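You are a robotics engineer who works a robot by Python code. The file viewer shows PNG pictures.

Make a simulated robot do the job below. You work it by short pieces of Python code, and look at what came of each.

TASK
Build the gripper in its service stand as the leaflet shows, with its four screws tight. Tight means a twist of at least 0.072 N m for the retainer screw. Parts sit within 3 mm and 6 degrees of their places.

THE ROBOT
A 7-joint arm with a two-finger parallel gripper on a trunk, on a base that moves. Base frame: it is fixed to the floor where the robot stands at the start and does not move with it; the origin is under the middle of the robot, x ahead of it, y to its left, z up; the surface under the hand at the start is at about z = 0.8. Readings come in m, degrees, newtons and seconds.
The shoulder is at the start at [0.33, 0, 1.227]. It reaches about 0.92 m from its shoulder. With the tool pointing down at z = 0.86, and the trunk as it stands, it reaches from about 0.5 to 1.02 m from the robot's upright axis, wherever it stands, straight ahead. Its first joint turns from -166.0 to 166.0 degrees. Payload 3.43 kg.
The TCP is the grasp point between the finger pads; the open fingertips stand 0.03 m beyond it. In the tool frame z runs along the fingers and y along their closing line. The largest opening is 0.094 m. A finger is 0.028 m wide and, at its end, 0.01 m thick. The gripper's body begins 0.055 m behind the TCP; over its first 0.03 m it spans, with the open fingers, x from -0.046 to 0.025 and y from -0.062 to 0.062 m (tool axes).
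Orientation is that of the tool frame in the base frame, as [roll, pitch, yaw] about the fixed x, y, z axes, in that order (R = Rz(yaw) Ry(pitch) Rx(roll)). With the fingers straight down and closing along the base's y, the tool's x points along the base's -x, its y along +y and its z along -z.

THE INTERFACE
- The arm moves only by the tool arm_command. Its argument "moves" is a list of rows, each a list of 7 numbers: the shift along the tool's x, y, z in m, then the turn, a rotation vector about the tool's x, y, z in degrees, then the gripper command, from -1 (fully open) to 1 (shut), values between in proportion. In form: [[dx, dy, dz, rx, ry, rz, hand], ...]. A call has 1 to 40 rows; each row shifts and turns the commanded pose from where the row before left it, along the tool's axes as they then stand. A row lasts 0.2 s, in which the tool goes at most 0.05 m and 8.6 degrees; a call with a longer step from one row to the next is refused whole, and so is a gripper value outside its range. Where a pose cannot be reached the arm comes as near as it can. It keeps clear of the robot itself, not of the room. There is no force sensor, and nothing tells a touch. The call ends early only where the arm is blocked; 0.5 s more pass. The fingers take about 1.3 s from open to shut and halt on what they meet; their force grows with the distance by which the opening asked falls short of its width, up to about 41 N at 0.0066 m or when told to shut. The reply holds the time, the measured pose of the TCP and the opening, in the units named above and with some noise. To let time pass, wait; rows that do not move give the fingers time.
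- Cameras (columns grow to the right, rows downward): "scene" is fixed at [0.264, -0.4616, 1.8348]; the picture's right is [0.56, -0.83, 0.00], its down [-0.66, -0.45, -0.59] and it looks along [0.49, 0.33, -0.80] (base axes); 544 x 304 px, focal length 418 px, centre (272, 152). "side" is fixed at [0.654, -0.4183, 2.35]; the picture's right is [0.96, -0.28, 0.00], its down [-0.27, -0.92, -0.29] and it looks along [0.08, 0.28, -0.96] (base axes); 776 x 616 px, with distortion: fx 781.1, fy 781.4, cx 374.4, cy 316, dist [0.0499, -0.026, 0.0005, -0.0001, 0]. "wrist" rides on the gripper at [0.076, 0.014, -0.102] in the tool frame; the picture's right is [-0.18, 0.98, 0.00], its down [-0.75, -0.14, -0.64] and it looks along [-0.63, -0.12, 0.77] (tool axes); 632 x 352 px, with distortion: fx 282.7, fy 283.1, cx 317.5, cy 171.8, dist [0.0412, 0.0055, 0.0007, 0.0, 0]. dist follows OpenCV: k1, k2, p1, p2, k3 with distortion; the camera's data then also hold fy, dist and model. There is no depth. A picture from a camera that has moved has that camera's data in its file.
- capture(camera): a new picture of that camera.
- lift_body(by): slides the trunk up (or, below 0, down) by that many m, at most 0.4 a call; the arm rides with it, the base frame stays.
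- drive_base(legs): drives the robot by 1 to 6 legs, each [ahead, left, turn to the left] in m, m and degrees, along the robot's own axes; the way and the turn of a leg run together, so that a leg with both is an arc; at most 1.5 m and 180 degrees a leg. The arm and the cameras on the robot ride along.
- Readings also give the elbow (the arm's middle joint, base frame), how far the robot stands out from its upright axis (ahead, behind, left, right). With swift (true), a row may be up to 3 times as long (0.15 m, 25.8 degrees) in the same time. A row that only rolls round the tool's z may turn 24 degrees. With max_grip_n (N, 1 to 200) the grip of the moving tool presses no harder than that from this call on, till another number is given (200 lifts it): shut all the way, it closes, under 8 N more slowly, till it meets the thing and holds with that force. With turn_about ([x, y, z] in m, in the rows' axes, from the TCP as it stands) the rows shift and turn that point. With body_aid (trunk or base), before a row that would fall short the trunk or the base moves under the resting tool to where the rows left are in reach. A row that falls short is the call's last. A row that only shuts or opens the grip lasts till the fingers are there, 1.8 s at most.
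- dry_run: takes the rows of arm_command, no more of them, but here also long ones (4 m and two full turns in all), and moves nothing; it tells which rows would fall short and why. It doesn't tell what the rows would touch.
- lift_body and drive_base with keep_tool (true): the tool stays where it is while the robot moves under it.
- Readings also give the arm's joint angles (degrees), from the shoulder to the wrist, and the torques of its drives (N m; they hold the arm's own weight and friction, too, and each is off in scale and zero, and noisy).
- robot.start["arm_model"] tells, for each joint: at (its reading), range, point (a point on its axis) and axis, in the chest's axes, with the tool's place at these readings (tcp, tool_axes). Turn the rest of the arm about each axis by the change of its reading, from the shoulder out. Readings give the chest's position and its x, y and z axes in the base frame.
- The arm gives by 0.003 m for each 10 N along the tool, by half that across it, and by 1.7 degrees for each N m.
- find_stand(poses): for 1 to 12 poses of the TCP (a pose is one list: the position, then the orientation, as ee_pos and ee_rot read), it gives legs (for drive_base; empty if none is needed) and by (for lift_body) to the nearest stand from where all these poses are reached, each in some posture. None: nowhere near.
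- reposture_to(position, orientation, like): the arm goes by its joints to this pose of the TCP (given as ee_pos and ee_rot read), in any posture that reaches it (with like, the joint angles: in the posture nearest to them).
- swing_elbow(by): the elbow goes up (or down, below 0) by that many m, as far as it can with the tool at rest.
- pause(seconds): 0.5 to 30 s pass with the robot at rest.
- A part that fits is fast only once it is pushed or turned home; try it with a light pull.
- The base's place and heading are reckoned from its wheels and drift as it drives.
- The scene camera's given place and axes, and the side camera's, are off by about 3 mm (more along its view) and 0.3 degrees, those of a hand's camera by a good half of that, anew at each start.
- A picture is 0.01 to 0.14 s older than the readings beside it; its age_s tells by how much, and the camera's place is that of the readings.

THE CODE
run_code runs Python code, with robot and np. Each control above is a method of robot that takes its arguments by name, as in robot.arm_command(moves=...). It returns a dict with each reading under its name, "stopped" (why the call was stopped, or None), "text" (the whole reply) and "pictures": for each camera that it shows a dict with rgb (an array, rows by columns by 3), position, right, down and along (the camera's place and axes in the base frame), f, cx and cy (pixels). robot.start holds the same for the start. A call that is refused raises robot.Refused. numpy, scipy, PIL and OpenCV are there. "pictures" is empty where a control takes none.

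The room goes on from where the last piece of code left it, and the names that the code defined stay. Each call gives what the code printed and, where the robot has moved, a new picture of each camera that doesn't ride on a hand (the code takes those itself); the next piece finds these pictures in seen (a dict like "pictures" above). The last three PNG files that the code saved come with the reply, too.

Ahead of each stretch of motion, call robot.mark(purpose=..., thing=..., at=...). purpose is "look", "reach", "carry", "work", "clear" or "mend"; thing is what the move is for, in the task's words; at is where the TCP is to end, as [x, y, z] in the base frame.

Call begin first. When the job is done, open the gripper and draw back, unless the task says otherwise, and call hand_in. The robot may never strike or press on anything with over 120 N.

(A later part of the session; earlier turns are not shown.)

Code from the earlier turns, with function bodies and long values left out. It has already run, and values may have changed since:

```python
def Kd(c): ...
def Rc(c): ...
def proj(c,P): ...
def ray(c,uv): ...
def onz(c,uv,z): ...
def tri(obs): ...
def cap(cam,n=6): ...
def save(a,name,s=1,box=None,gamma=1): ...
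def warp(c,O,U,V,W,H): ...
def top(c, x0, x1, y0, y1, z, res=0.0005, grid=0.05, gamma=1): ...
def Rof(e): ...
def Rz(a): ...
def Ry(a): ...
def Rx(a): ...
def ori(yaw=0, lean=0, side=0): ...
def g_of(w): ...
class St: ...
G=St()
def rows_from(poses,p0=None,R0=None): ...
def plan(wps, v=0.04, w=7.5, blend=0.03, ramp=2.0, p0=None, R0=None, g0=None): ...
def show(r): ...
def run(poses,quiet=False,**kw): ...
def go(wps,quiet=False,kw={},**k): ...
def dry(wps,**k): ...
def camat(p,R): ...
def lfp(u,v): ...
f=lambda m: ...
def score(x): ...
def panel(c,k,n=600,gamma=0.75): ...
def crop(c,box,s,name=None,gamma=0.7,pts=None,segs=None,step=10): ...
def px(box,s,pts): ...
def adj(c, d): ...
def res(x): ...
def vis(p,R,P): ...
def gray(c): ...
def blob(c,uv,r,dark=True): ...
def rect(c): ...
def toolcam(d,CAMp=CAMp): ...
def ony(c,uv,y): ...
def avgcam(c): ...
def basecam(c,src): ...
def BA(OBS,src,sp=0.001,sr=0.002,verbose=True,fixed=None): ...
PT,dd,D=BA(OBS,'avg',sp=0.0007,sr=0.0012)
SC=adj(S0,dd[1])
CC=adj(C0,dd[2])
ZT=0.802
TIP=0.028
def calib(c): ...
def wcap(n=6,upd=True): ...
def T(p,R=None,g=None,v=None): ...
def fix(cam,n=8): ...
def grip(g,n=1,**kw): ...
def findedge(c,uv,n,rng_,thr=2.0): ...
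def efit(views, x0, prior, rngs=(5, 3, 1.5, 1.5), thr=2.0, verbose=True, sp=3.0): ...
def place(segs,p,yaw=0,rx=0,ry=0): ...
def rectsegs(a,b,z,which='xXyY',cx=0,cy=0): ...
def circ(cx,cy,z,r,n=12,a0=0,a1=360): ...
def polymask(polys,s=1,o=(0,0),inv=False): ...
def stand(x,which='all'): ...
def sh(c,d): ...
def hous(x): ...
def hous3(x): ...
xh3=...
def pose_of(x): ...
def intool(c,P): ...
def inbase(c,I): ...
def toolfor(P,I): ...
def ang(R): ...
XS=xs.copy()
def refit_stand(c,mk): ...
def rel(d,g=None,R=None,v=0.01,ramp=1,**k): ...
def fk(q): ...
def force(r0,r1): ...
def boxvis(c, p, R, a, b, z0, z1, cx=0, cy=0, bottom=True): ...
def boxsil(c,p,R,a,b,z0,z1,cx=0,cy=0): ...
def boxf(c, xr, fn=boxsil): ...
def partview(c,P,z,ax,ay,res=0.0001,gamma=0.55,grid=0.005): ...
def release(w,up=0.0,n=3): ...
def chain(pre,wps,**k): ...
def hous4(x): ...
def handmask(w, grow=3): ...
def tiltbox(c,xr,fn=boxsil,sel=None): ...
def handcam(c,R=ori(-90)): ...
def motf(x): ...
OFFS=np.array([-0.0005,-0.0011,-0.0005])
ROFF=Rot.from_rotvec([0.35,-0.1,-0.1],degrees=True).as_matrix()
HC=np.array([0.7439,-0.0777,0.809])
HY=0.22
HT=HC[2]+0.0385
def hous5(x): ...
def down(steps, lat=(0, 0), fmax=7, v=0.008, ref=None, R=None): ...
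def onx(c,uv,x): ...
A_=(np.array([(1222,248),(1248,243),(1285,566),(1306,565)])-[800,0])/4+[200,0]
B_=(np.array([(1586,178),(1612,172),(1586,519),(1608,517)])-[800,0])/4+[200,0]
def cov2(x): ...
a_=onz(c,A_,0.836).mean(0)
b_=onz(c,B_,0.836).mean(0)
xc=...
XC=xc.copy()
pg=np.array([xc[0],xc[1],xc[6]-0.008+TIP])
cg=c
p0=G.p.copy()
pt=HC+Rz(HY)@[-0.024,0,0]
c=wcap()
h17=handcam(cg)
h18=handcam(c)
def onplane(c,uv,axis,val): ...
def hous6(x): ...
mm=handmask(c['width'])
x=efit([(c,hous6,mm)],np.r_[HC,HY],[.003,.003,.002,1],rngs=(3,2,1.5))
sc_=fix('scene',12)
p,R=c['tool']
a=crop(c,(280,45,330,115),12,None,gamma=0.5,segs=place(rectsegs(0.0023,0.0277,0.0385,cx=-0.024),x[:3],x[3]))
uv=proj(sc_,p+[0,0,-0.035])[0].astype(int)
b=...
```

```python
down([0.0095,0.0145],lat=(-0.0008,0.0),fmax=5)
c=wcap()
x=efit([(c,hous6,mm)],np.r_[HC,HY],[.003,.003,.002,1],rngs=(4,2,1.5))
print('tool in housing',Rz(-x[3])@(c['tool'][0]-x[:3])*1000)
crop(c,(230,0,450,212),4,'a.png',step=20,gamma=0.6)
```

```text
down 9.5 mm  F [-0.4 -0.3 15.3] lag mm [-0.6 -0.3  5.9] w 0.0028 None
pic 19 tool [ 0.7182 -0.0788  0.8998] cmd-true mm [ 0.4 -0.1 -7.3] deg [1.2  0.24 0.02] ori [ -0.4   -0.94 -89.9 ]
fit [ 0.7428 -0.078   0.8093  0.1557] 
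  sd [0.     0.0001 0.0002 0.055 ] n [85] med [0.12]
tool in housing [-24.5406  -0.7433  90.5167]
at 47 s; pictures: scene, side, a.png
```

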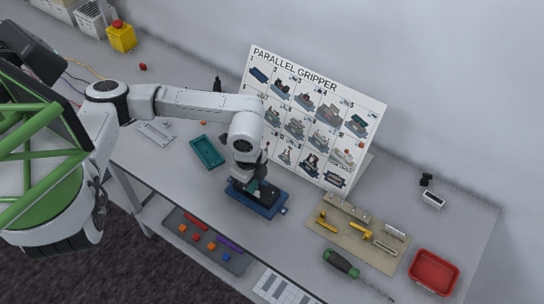

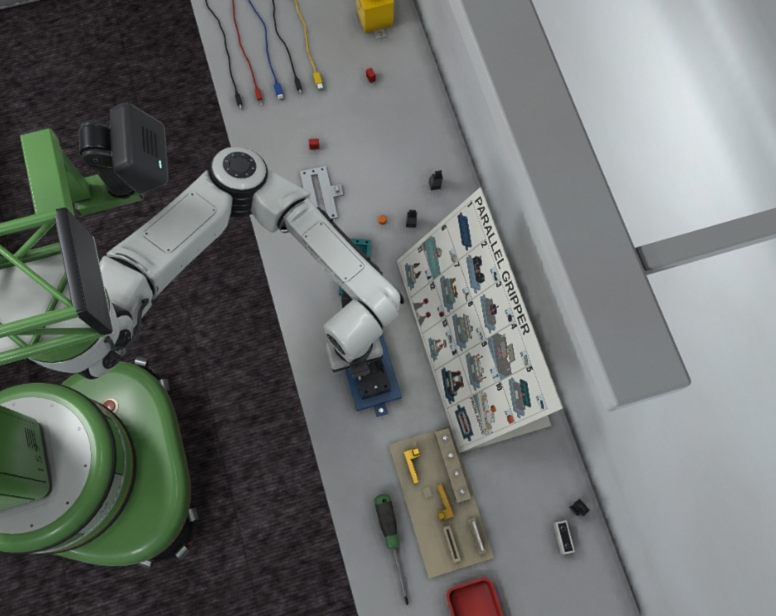

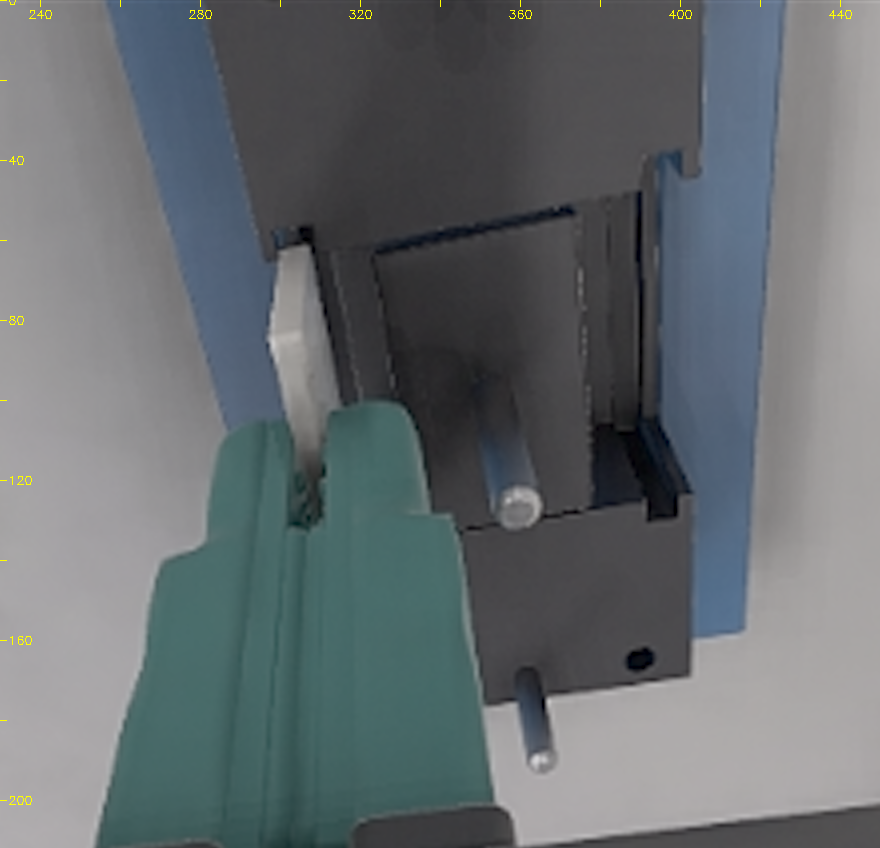

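```python
r0=G.log[-2][3]
go([(G.p+[0,0,0.0075],None,1,0.006),(G.p+[0.0002,0.0012,0.008],None,1,0.002)],ramp=1,quiet=True)
F=down([0.005,0.014],fmax=5)
c=wcap()
x=efit([(c,hous6,mm)],np.r_[HC,HY],[.003,.003,.002,1],rngs=(4,2,1.5))
print('tool in housing',Rz(-x[3])@(c['tool'][0]-x[:3])*1000)
crop(c,(230,0,450,212),4,'a.png',step=20,gamma=0.6)
```

```text
down 5.0 mm  F [0.9 0.2 0.4] lag mm [-0.1 -0.1  1.1] w 0.0028 None
down 19.0 mm  F [-0.4  0.4  0.1] lag mm [ 0.6 -1.3  0.5] w 0.0028 None
pic 20 tool [ 0.719 -0.077  0.882] cmd-true mm [-0.2 -0.7 -0.5] deg [ 0.3   0.14 -0.12] ori [  0.23  -0.15 -89.76]
fit [ 0.7433 -0.0774  0.8095  0.0223] 
  sd [0.     0.0001 0.0001 0.0473] n [103] med [0.13]
tool in housing [-24.2758   0.4218  72.5621]
at 50 s; pictures: scene, side, a.png
```

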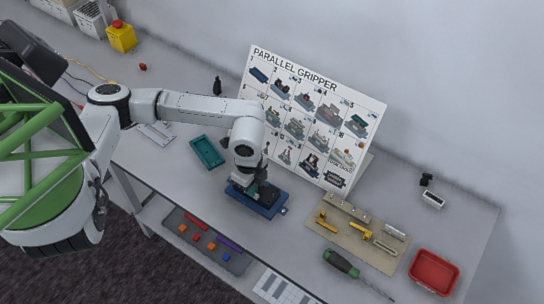

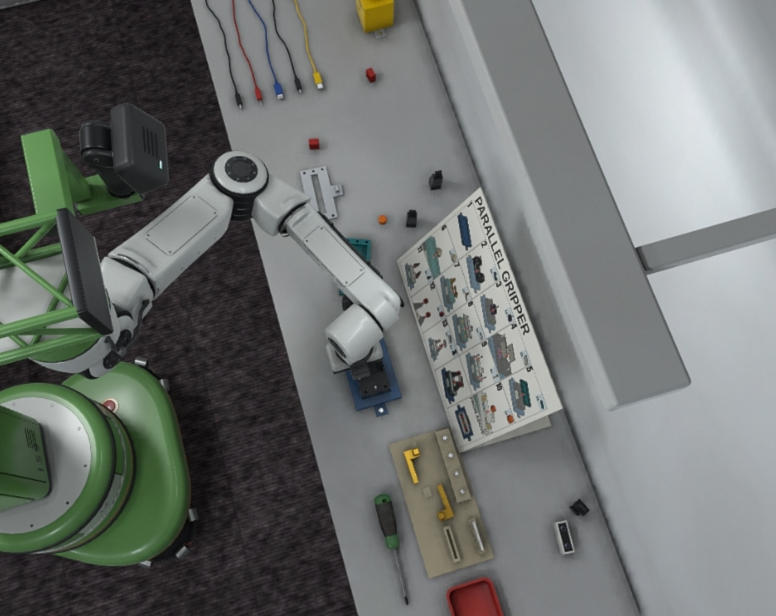

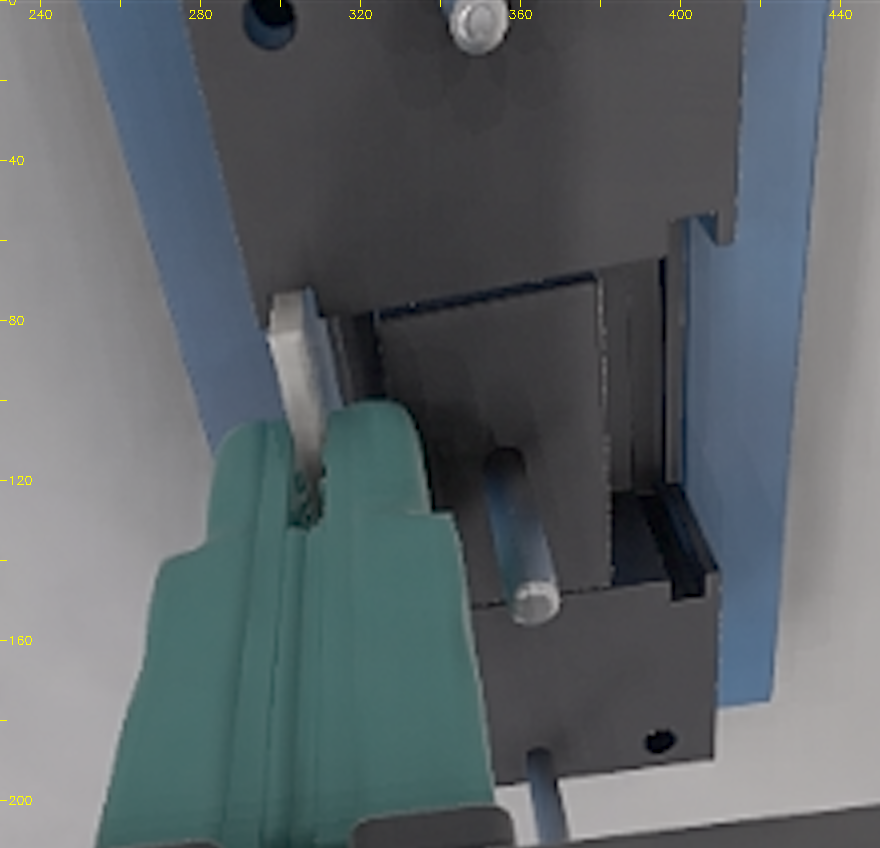

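```python
q=G.p+[0,0,-0.0045]
run(plan([(q,None,1,0.004)],ramp=1)+[(q,G.R.copy(),g_of(0.009))])
c=wcap()
crop(c,(230,0,450,212),4,'a.png',step=20,gamma=0.6)
```

```text
t 51.4 pos [ 0.7182 -0.0788  0.8775] err mm [-0.6 -1.1  0.5] rot err [-0.25 -0.1   0.08] w 0.0094 stop None
   q [-46.6, 72.0, 98.5, 108.5, -70.1, -87.9, 26.2] tq [1.18, 12.23, -6.8, 3.26, -0.52, -0.18, 0.08]
pic 21 tool [ 0.7192 -0.0771  0.8775] cmd-true mm [-0.4 -0.5 -0.5] deg [ 0.29  0.22 -0.  ] ori [  0.29  -0.21 -89.87]
at 51 s; pictures: scene, side, a.png
```

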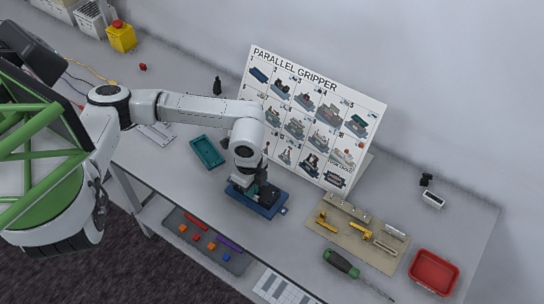

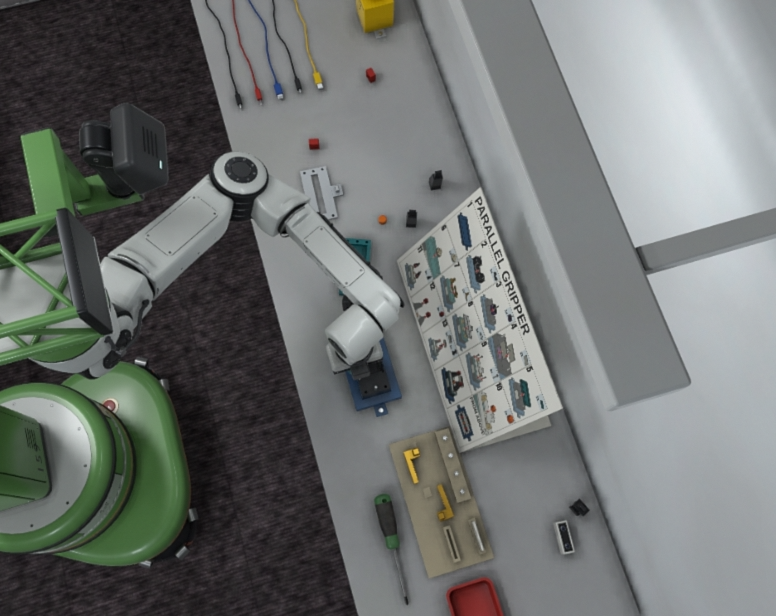

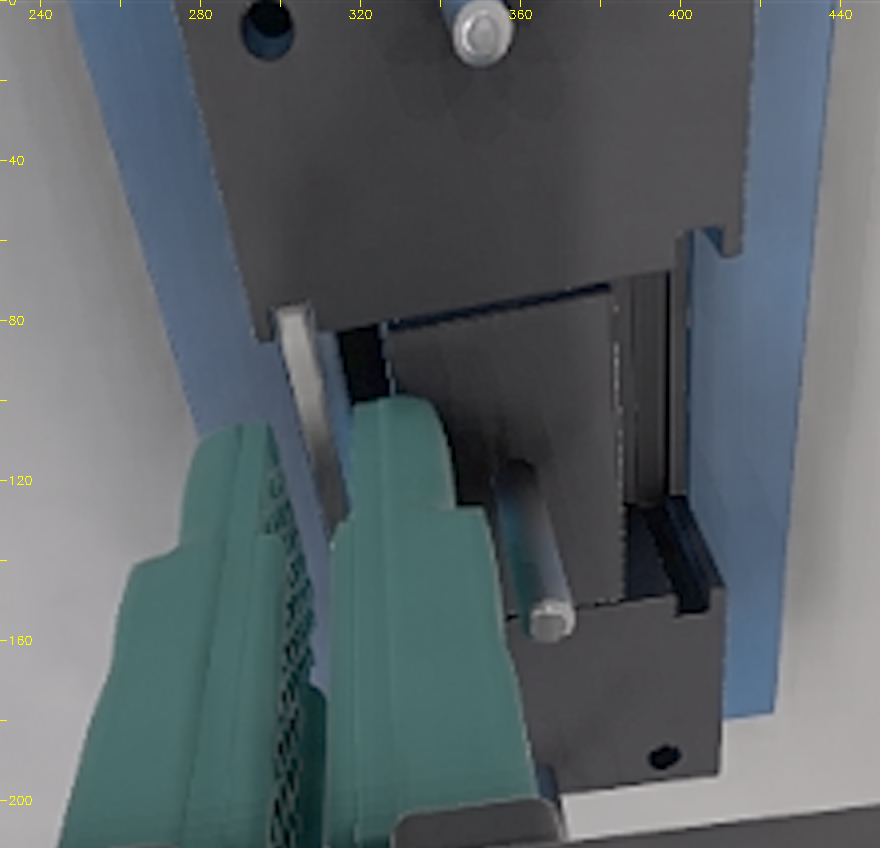

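```python
pA=G.p.copy();RA=G.R.copy()
pg=cg['cmd'][0]+[XC[3]-XC[0],0,0];Rg=cg['cmd'][1]
robot.mark(purpose='reach',thing='cover',at=[0.848,-0.4484,0.856])
go([(G.p+[0,0,0.035],None,None,0.025),(G.p+[0.003,-0.02,0.055],None,None),(pg+[-0.004,0.02,0.06],Rg,g_of(0.02)),(pg+[0,0,0.025],Rg,g_of(0.02),0.025),(pg,Rg,g_of(0.018),0.015)],quiet=True)
grip(1)
cg2=wcap(upd=False)
p0=G.p.copy(); pt=pA+[0.0483,-0.0001,0.0265]
robot.mark(purpose='carry',thing='cover',at=[pt[0],pt[1],HT+0.002+TIP])
go([(p0+[0,0,0.02],None,1,0.012),(p0+[-0.003,0.005,0.05],None,1,0.03),([0.785,-0.2,0.935],RA,1),(pt+[0,-0.005,0.02],RA,1,0.03),(pt,RA,1,0.012)])
c=wcap()
def hous7(x):
    a,b,h=xh3[6:9]
    S=rectsegs(a,b,h,'y')+[[(-.02,0.0237,h),(-.015,0.0237,h)],[(-.012,0.0237,h),(.012,0.0237,h)]]
    for sx in(-1,1):
        for sy in(-1,1): S+=circ(sx*0.02,sy*0.056,h,0.0029,8)+[[(sx*a,sy*b,h),(sx*a,sy*0.028,h)]]
    return place(S,x[:3],x[3])
x=efit([(c,hous7,mm)],np.r_[HC,HY],[.003,.003,.002,1],rngs=(3,2,1.5))
print('tool in housing',Rz(-x[3])@(c['tool'][0]-x[:3])*1000)
a=crop(c,(280,45,330,115),12,None,gamma=0.5,segs=place(rectsegs(0.0023,0.0277,0.0385,cx=0.024),x[:3],x[3]))
b=crop(c,(180,0,400,210),4,None,step=20,gamma=0.6,segs=hous7(x)); save(np.hstack([a,b]),'a.png')
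```

```text
t 56.6 pos [ 0.8466 -0.45    0.8538] err mm [-1.7 -0.3 -0.8] rot err [-0.09 -0.24 -0.19] w 0.0029 stop None
   q [34.8, 75.0, 34.6, 3.6, -33.8, -77.5, 53.5] tq [4.25, 20.32, -1.23, 6.97, -1.17, -0.97, 0.18]
pic 22 tool [ 0.8472 -0.4496  0.8542] cmd-true mm [ 1.1 -0.1  0.3] deg [0.15 0.35 0.15] ori [  0.51  -0.45 -90.46]
t 60.3 pos [ 0.7674 -0.0773  0.9025] err mm [ 0.3  0.5 -1. ] rot err [-0.15  0.1  -0.02] w 0.0029 stop None
   q [-43.7, 64.8, 85.3, 100.9, -65.6, -99.0, 35.6] tq [0.79, 12.74, -8.14, 4.85, -0.78, -0.19, 0.16]
pic 23 tool [ 0.7679 -0.0764  0.9029] cmd-true mm [-0.8 -1.4  0.6] deg [0.12 0.01 0.07] ori [  0.27   0.09 -89.95]
fit [ 0.744  -0.0774  0.8095 -0.0523] 
  sd [0.0001 0.0001 0.0002 0.129 ] n [72] med [0.07]
tool in housing [23.8753  1.0049 93.3876]
at 60 s; pictures: scene, side, a.png
```

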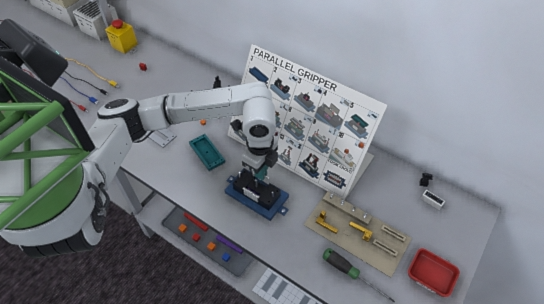

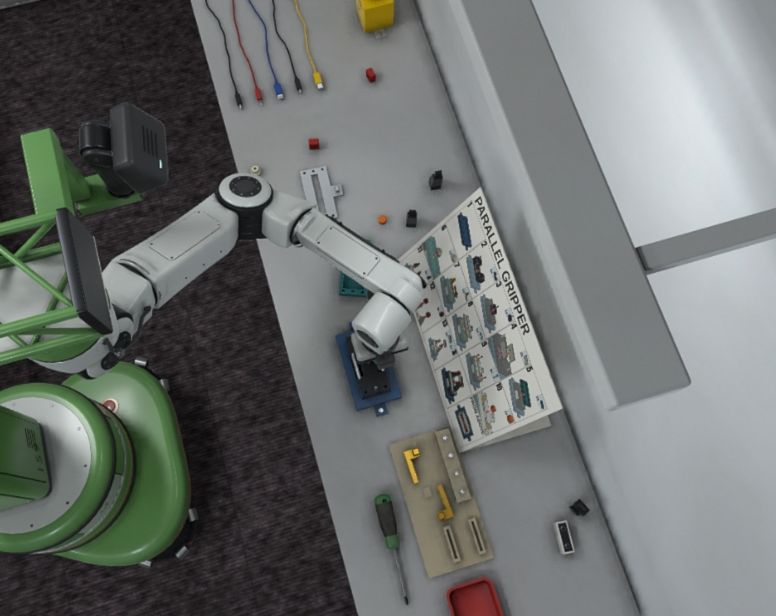

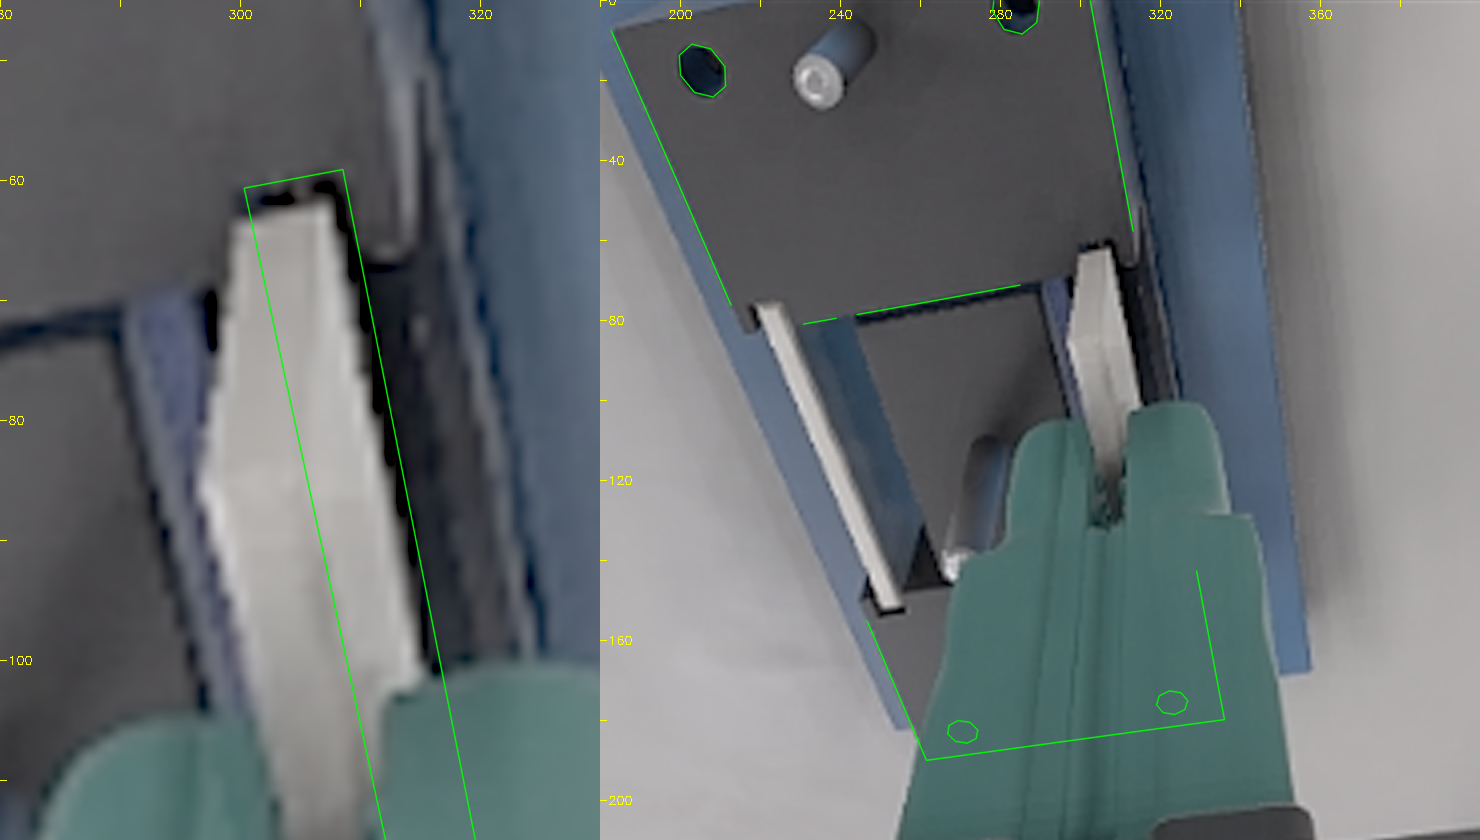

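```python
F=down([0.008,0.017],lat=(0.0002,-0.0007),fmax=5)
if F[2]<5:
    grip(g_of(0.009))
c=wcap()
x=efit([(c,hous7,mm)],np.r_[HC,HY],[.003,.003,.002,1],rngs=(3,2,1.5))
print('tool in housing',Rz(-x[3])@(c['tool'][0]-x[:3])*1000)
b=crop(c,(180,0,400,210),4,'a.png',step=20,gamma=0.6)
# guide tray on the table
gp=np.array([PT[k] for k in('g1','g2','g3','g4','g5','g6')]); gc=gp.mean(0); u=gp[3:].mean(0)-gp[:3].mean(0); print(gc,np.linalg.norm(u),np.degrees(np.arctan2(-u[0],u[1])),PT['g0'])
```

```text
down 8.0 mm  F [-0.4 -0.3 -0.4] lag mm [-0.8  0.5 -0.3] w 0.0029 None
down 25.0 mm  F [-0.4 -0.   1.3] lag mm [ 0.4 -0.7  1.6] w 0.0029 None
t 63.2 pos [ 0.7679 -0.0773  0.8781] err mm [ 0.6  1.2 -0.4] rot err [-0.25  0.2  -0.02] w 0.0094 stop None
   q [-43.9, 62.9, 87.1, 99.2, -63.4, -97.0, 36.9] tq [1.35, 13.24, -7.1, 4.6, -0.76, -0.18, 0.1]
pic 24 tool [ 0.7682 -0.0771  0.8781] cmd-true mm [-0.9 -1.4  0.4] deg [ 0.21 -0.08  0.04] ori [  0.13   0.1  -89.92]
fit [ 0.7438 -0.0775  0.8095  0.0539] 
  sd [0.0001 0.0001 0.0001 0.1151] n [93] med [0.1]
tool in housing [24.3263  0.3264 68.5277]
[0.7777 0.1368 0.8163] 0.11155309198917845 -20.940890108007462 [0.7778 0.1369 0.8079]
at 63 s; pictures: scene, side, a.png
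```

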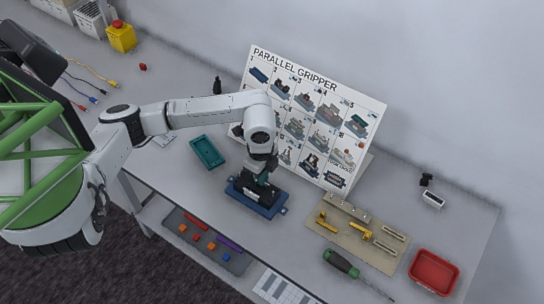

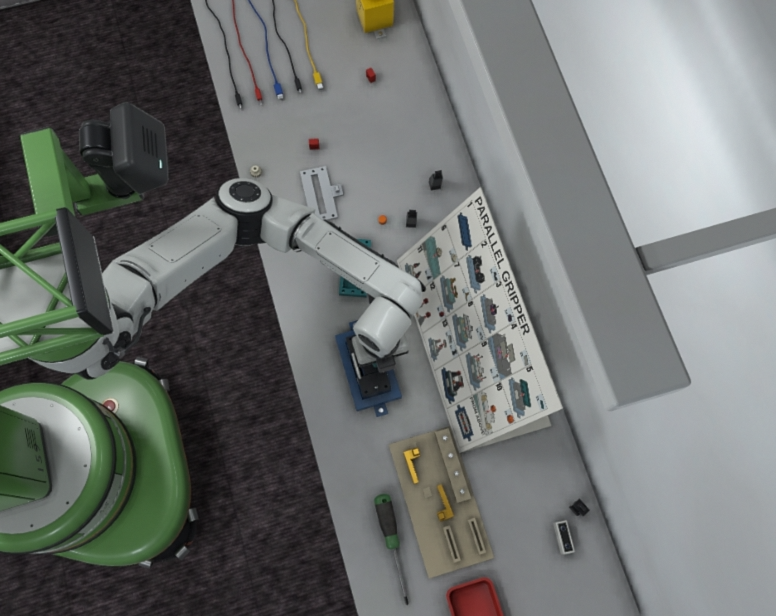

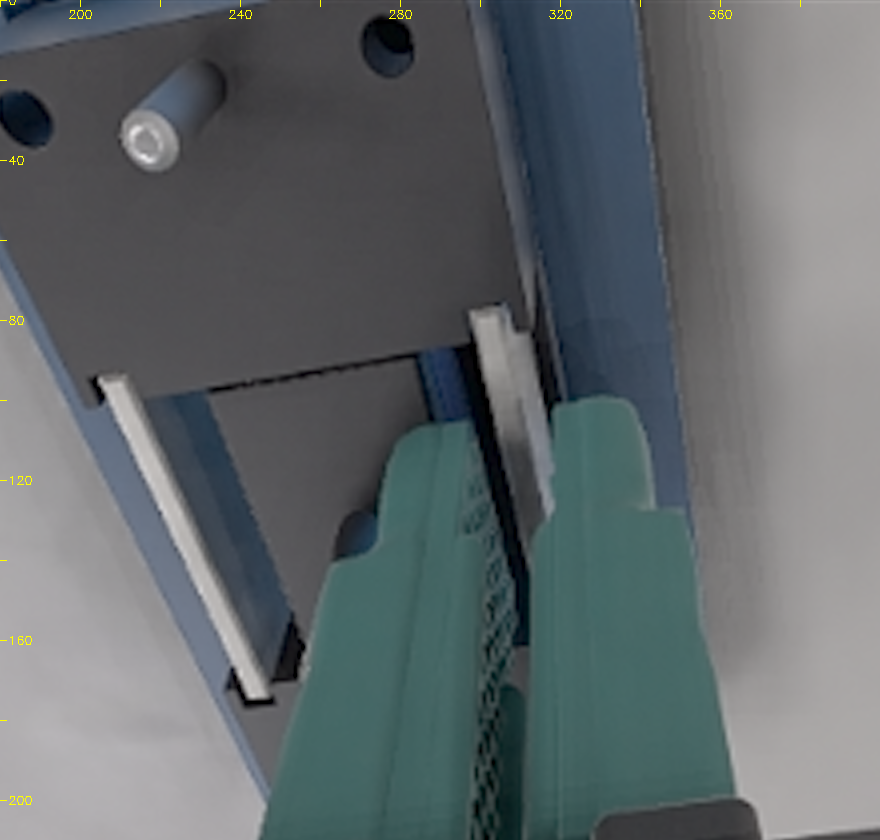

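```python
G.off=np.array([0.0,-0.001,-0.0005]);G.Roff=ROFF.copy()
gy=-20.94; pg=gc+Rz(gy)@[0,0.012,0]; pg[2]=ZT+0.003+TIP
robot.mark(purpose='reach',thing='guide plate',at=list(pg))
go([(G.p+[0,0,0.04],None,None,0.025),(G.p+[0,0.03,0.052],None,g_of(0.02)),T(pg+[-0.003,-0.03,0.085],ori(-90+gy*.9),g_of(0.08)),T(pg+[0,0,0.055],ori(-90+gy),g_of(0.08),0.025)])
c=wcap()
def guide(x,far=True):
    a,b,h,r,r0,zf,ia,ib=x[6:14]
    S=rectsegs(a,b,h,'xX')+rectsegs(a,b,0,'Y')+rectsegs(ia,ib,h,'Y')+circ(0,0,zf,r0,8)
    for sy in((-1,1) if far else (1,)):
        for sx in(-1,0,1): S+=circ(sx*0.02,sy*0.056,h,r,8)
    if far: S+=rectsegs(a,b,h,'y')
    return place(S,x[:3],*x[3:6])
xg=efit([(c,guide,handmask(c['width']))],[gc[0],gc[1],ZT,gy,0,0,0.029,0.062,0.014,0.0029,0.0035,0.004,0.022,0.05],[.003,.003,.001,1,.2,.2,.0005,.001,.001,.0005,.001,.002,.002,.002],rngs=(4,3,2,1.5))
b=crop(c,(200,0,420,220),4.5,'a.png',step=20,gamma=0.7,segs=guide(xg))
```

```text
t 65.8 pos [0.7822 0.1472 0.8881] err mm [0.2 0.2 0.6] rot err [-0.18 -0.29  0.04] w 0.0798 stop None
   q [-68.4, 69.2, 89.1, 93.3, -69.0, -91.8, 86.5] tq [1.03, 14.08, -8.33, 4.01, -0.73, -0.22, 0.14]
pic 25 tool [0.7828 0.1475 0.8882] cmd-true mm [-0.7 -0.5 -0.7] deg [ 0.23  0.3  -0.07] ori [   0.47   -0.15 -110.97]
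fit [  0.7782   0.1362   0.8021 -20.9691  -0.036    0.0303   0.029    0.0617   0.0129   0.0031   0.0042   0.0043   0.022    0.05  ] 
  sd [0.0001 0.0001 0.0006 0.0361 0.1276 0.1624 0.0001 0.0001 0.0006 0.     0.0001 0.0006 0.002  0.0001] n [233] med [0.07]
at 66 s; pictures: scene, side, a.png
```

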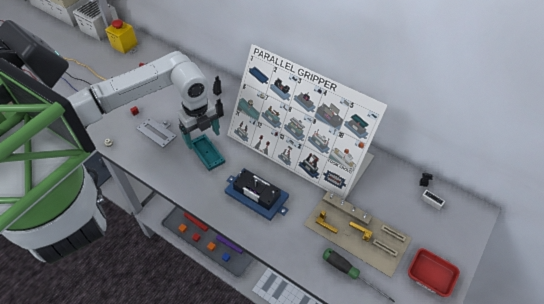

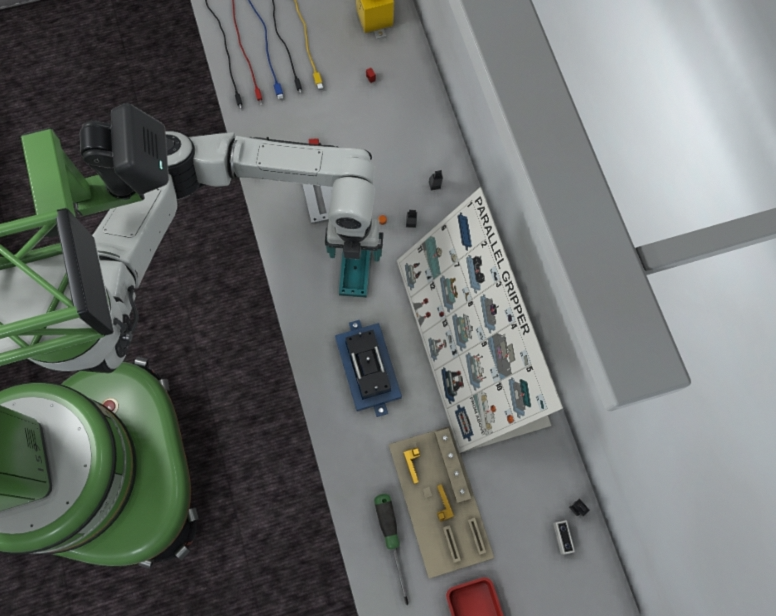

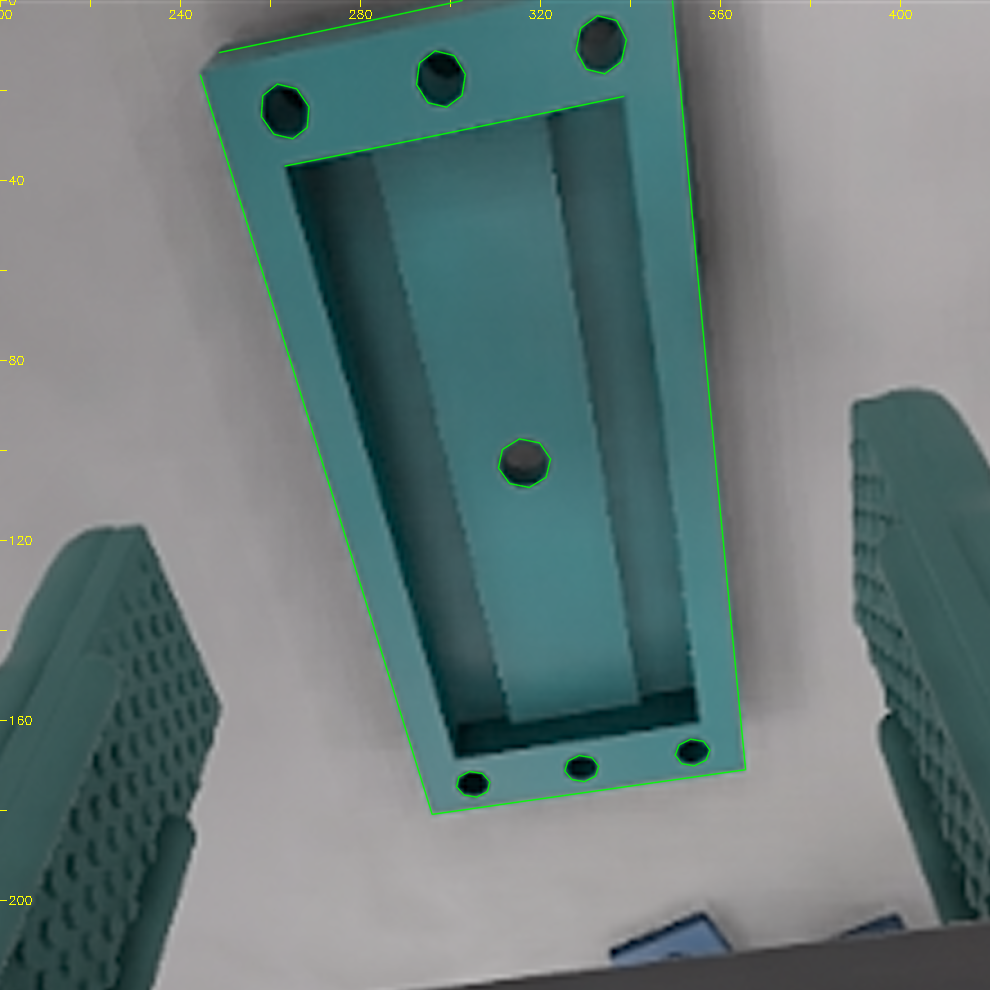

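```python
XG=xg.copy()
pg=xg[:3]+Rz(xg[3])@[0,0.012,0]; pg[2]=xg[2]+0.003+TIP
go([T(pg,ori(-90+xg[3]),g_of(0.072))],v=0.022,quiet=True)
grip(1)
c=wcap(); hcm=handcam(c)
def guideh(x):
    a,b,h,r,r0,zf,ia,ib=XG[6:14]
    S=rectsegs(a,b,0,'Y')+rectsegs(ia,ib,h,'Y')+circ(0,0,zf,r0,8)+[[(s_*a,b,h),(s_*a,0.032,h)] for s_ in(-1,1)]+[[(s_*ia,ib,h),(s_*ia,0.0,h)] for s_ in(-1,1)]
    for sx in(-1,0,1): S+=circ(sx*0.02,0.056,h,r,8)
    return place(S,x[:3],*x[3:6])
xi=efit([(hcm,guideh,None)],[0,-0.012,-0.031,0,0,0],[.0005,.003,.001,.3,.3,.3],rngs=(4,3,2,1.5))
Ig=intool(hcm,pose_of(xi))
a=crop(hcm,(210,0,430,220),4,None,step=20,gamma=0.7,segs=guideh(xi))
p0=G.p.copy(); G.off=OFFS.copy()+[0,0.0002,0];G.Roff=ROFF.copy(); HY=0.1; HC=np.array([0.7436,-0.0777,0.8093]);HT=HC[2]+0.0385
p,R=toolfor((np.array([HC[0],HC[1],HT+0.038]),Rz(HY)),Ig)
robot.mark(purpose='carry',thing='guide plate',at=[p[0],p[1],p[2]-0.038])
go([(p0+[-0.002,-0.002,0.04],None,1,0.03),T([0.762,0.08,0.925],ori(-102),1),T(p+[0,0.008,0.014],R,1,0.03),T(p,R,1,0.01)])
c=wcap()
b=crop(c,(210,0,430,220),4,None,step=20,gamma=0.7); save(np.hstack([a,b]),'a.png')
```

```text
t 68.9 pos [0.7822 0.1454 0.8321] err mm [ 0.5 -1.5 -0.3] rot err [-0.19 -0.21 -0.16] w 0.0569 stop None
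   q [-68.2, 65.3, 93.0, 89.1, -65.3, -87.0, 89.0] tq [1.14, 14.33, -8.52, 4.97, -0.86, -0.16, 0.17]
pic 26 tool [0.7828 0.1465 0.8324] cmd-true mm [-1.   0.4  0. ] deg [0.28 0.28 0.18] ori [  -0.06   -0.03 -111.22]
fit [-0.0001 -0.0123 -0.0294  0.1686 -0.0924  0.0619] 
  sd [0.0001 0.     0.0001 0.0508 0.1157 0.1974] n [231] med [0.09]
t 71.6 pos [ 0.7417 -0.0669  0.9143] err mm [-1.5 -0.5 -0.4] rot err [-0.24 -0.04 -0.23] w 0.0569 stop None
   q [-46.9, 67.7, 88.2, 106.6, -68.7, -97.9, 32.6] tq [0.87, 13.16, -8.59, 4.97, -0.8, -0.09, 0.15]
pic 27 tool [ 0.7428 -0.066   0.9147] cmd-true mm [ 0.4 -0.4  0. ] deg [0.29 0.15 0.25] ori [  0.36  -0.12 -90.42]
at 72 s; pictures: scene, side, a.png
```

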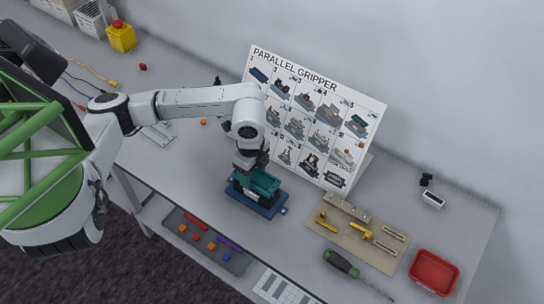

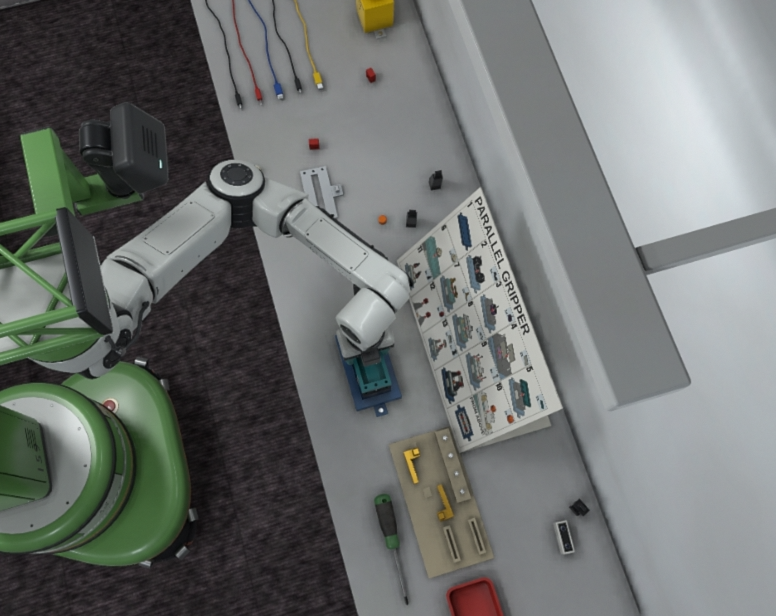

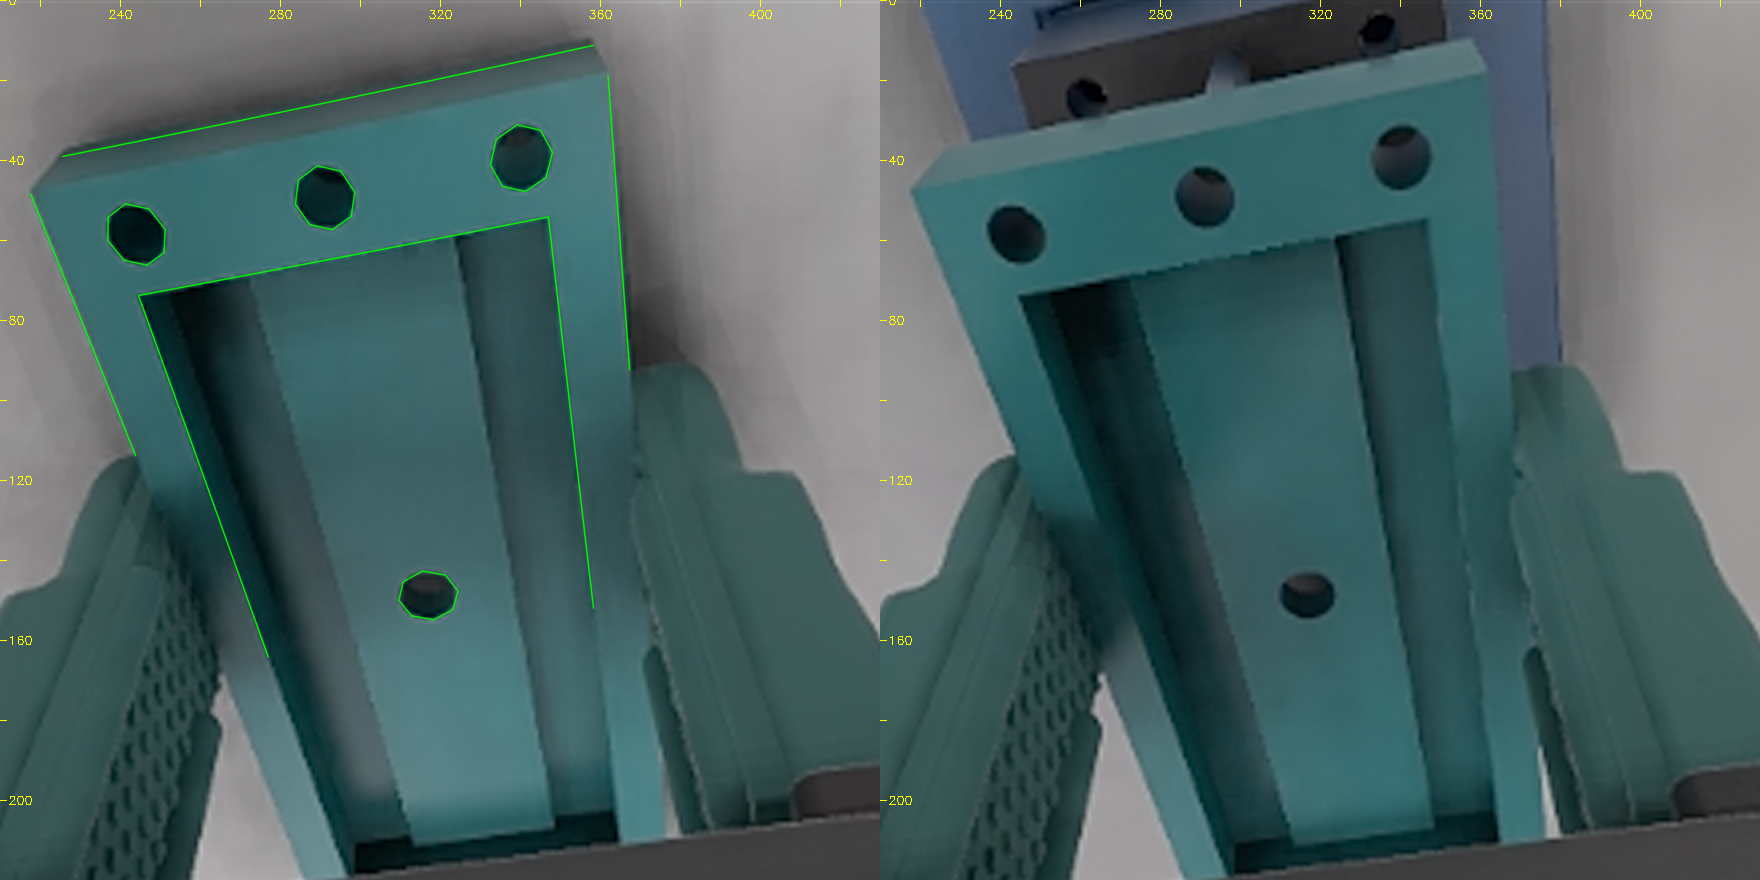

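```python
def hous8(x):
    a,b,h=xh3[6:9]
    S=rectsegs(a,b,h,'Y')+[[(-a,b,h),(-a,0.054,h)],[(a,b,h),(a,0.054,h)]]
    for sx in(-1,1): S+=circ(sx*0.02,0.056,h,0.0029,8)
    S=list(place(S,x[:3],x[3]))
    S+=list(place(rectsegs(XS[4],XS[5],0,'xX'),np.array(x[:3])+[0.0002,0,0.0072],x[3]))
    return S
m8=polymask([[(200,0),(400,0),(400,88),(368,88),(363,17),(358,7),(224,35),(200,50)]])
x=efit([(c,hous8,m8)],np.r_[HC,HY],[.003,.003,.001,.5],rngs=(3,2,1.5),sp=2)
Pn=inbase(c,Ig); print('guide - housing',(Pn[0]-x[:3])*1000,ang(Pn[1]),x[3])
crop(c,(200,0,400,100),7,'a.png',step=20,gamma=0.7,segs=hous8(x))
```

```text
fit [ 0.7427 -0.0771  0.8087 -0.2757] 
  sd [0.0001 0.     0.0003 0.1153] n [102] med [0.15]
guide - housing [ 0.0135 -1.0743 76.5843] [ 0.06 -0.25 -0.25] -0.2756961556501377
at 72 s; pictures: a.png
```

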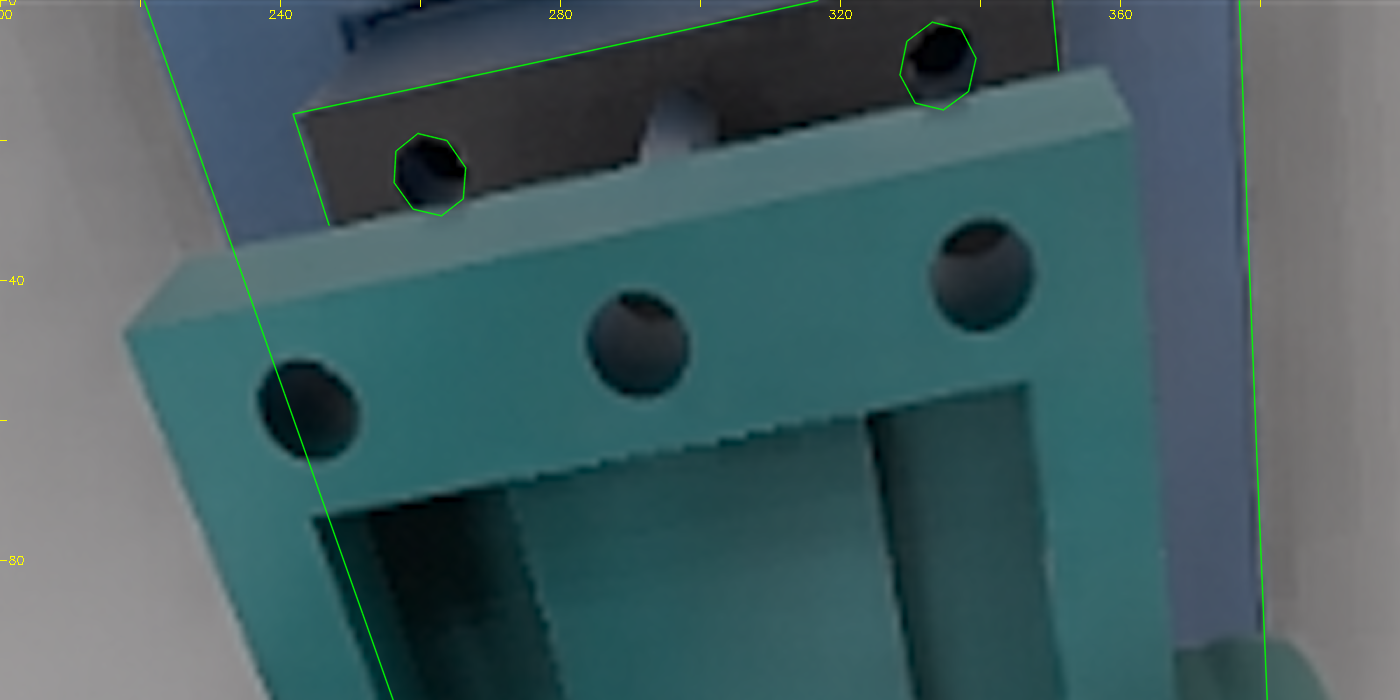

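```python
F=down([0.0135],lat=(0,0.001),fmax=5,v=0.006)
c=wcap()
x=efit([(c,hous8,m8)],np.r_[HC,HY],[.003,.003,.001,.5],rngs=(3,2,1.5),sp=2)
Pn=inbase(c,Ig); print('guide - housing',(Pn[0]-x[:3])*1000,ang(Pn[1]),x[3])
crop(c,(200,0,400,180),5.5,'a.png',step=20,gamma=0.7,segs=hous8(x))
```

```text
down 13.5 mm  F [0.2 0.1 1.8] lag mm [ 1.9 -0.8  0.5] w 0.0569 None
pic 28 tool [ 0.7439 -0.0651  0.901 ] cmd-true mm [-0.7 -0.3  0.2] deg [0.25 0.22 0.24] ori [  0.46  -0.15 -90.41]
fit [ 0.7433 -0.0773  0.8101 -0.0887] 
  sd [0.0001 0.     0.0002 0.0757] n [98] med [0.09]
guide - housing [ 0.6319 -0.0096 61.4351] [ 0.1  -0.32 -0.24] -0.08866292330016481
at 73 s; pictures: scene, side, a.png
```

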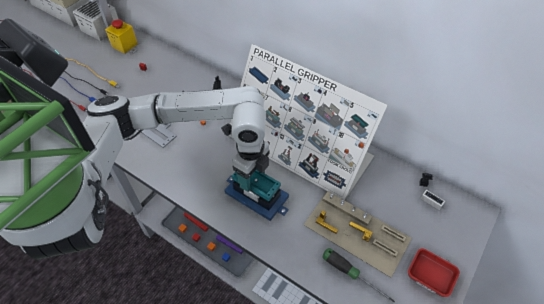

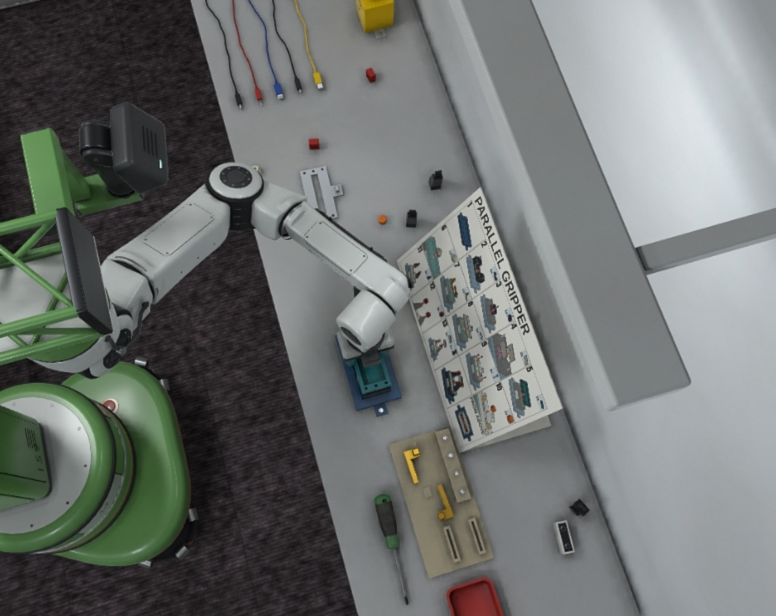

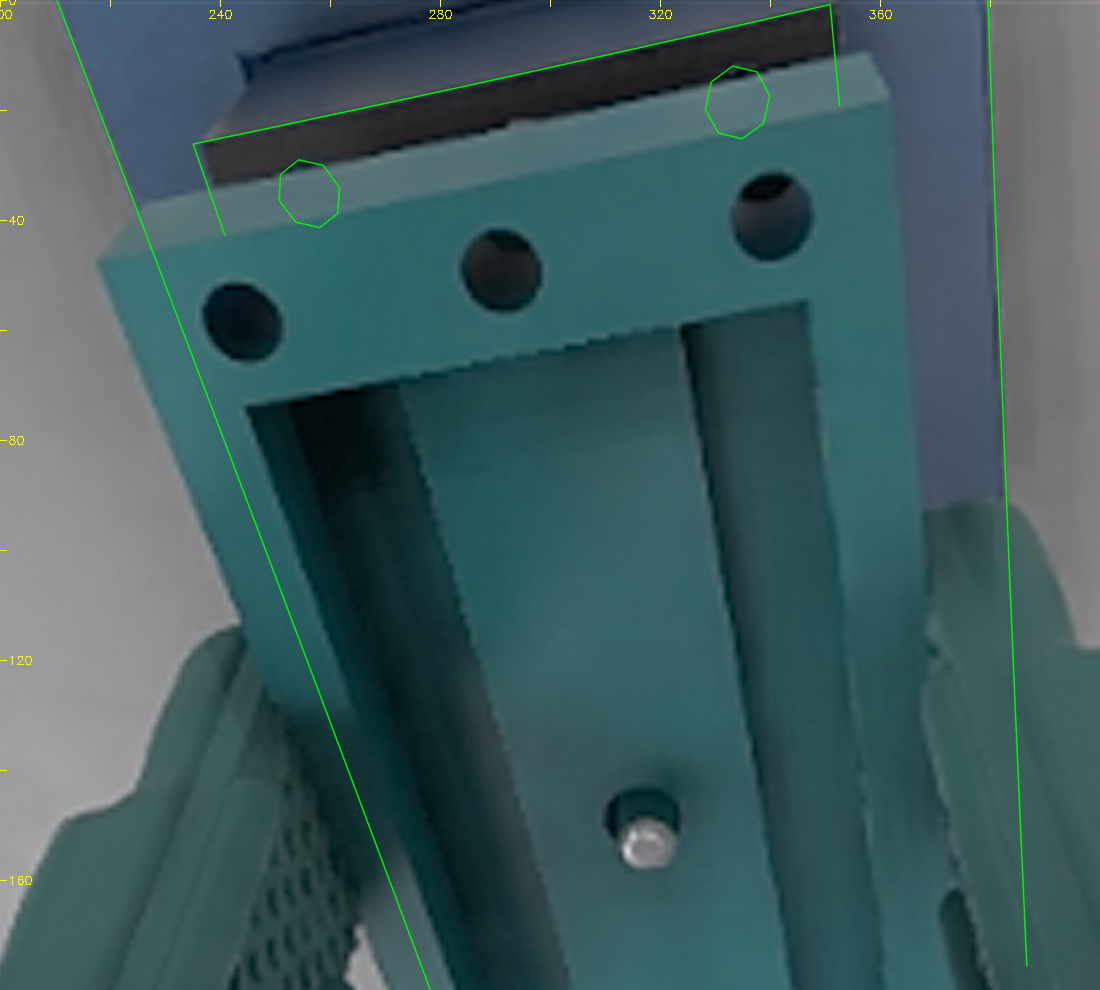

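```python
F=down([0.0065,0.0175],lat=(-0.0002,0),fmax=5,v=0.006)
c=wcap()
crop(c,(200,0,400,200),4.5,'a.png',step=20,gamma=0.7)
```

```text
down 6.5 mm  F [-0.3 -0.9 -1.1] lag mm [-1.6  1.2  0.7] w 0.0569 None
down 24.0 mm  F [-1.2 -0.2  7.1] lag mm [-1.2  1.1  3.7] w 0.0569 None
pic 29 tool [ 0.7425 -0.0651  0.8807] cmd-true mm [ 0.5 -0.3 -3.5] deg [ 0.43 -0.08  0.38] ori [  0.08  -0.06 -90.55]
at 75 s; pictures: scene, side, a.png
```

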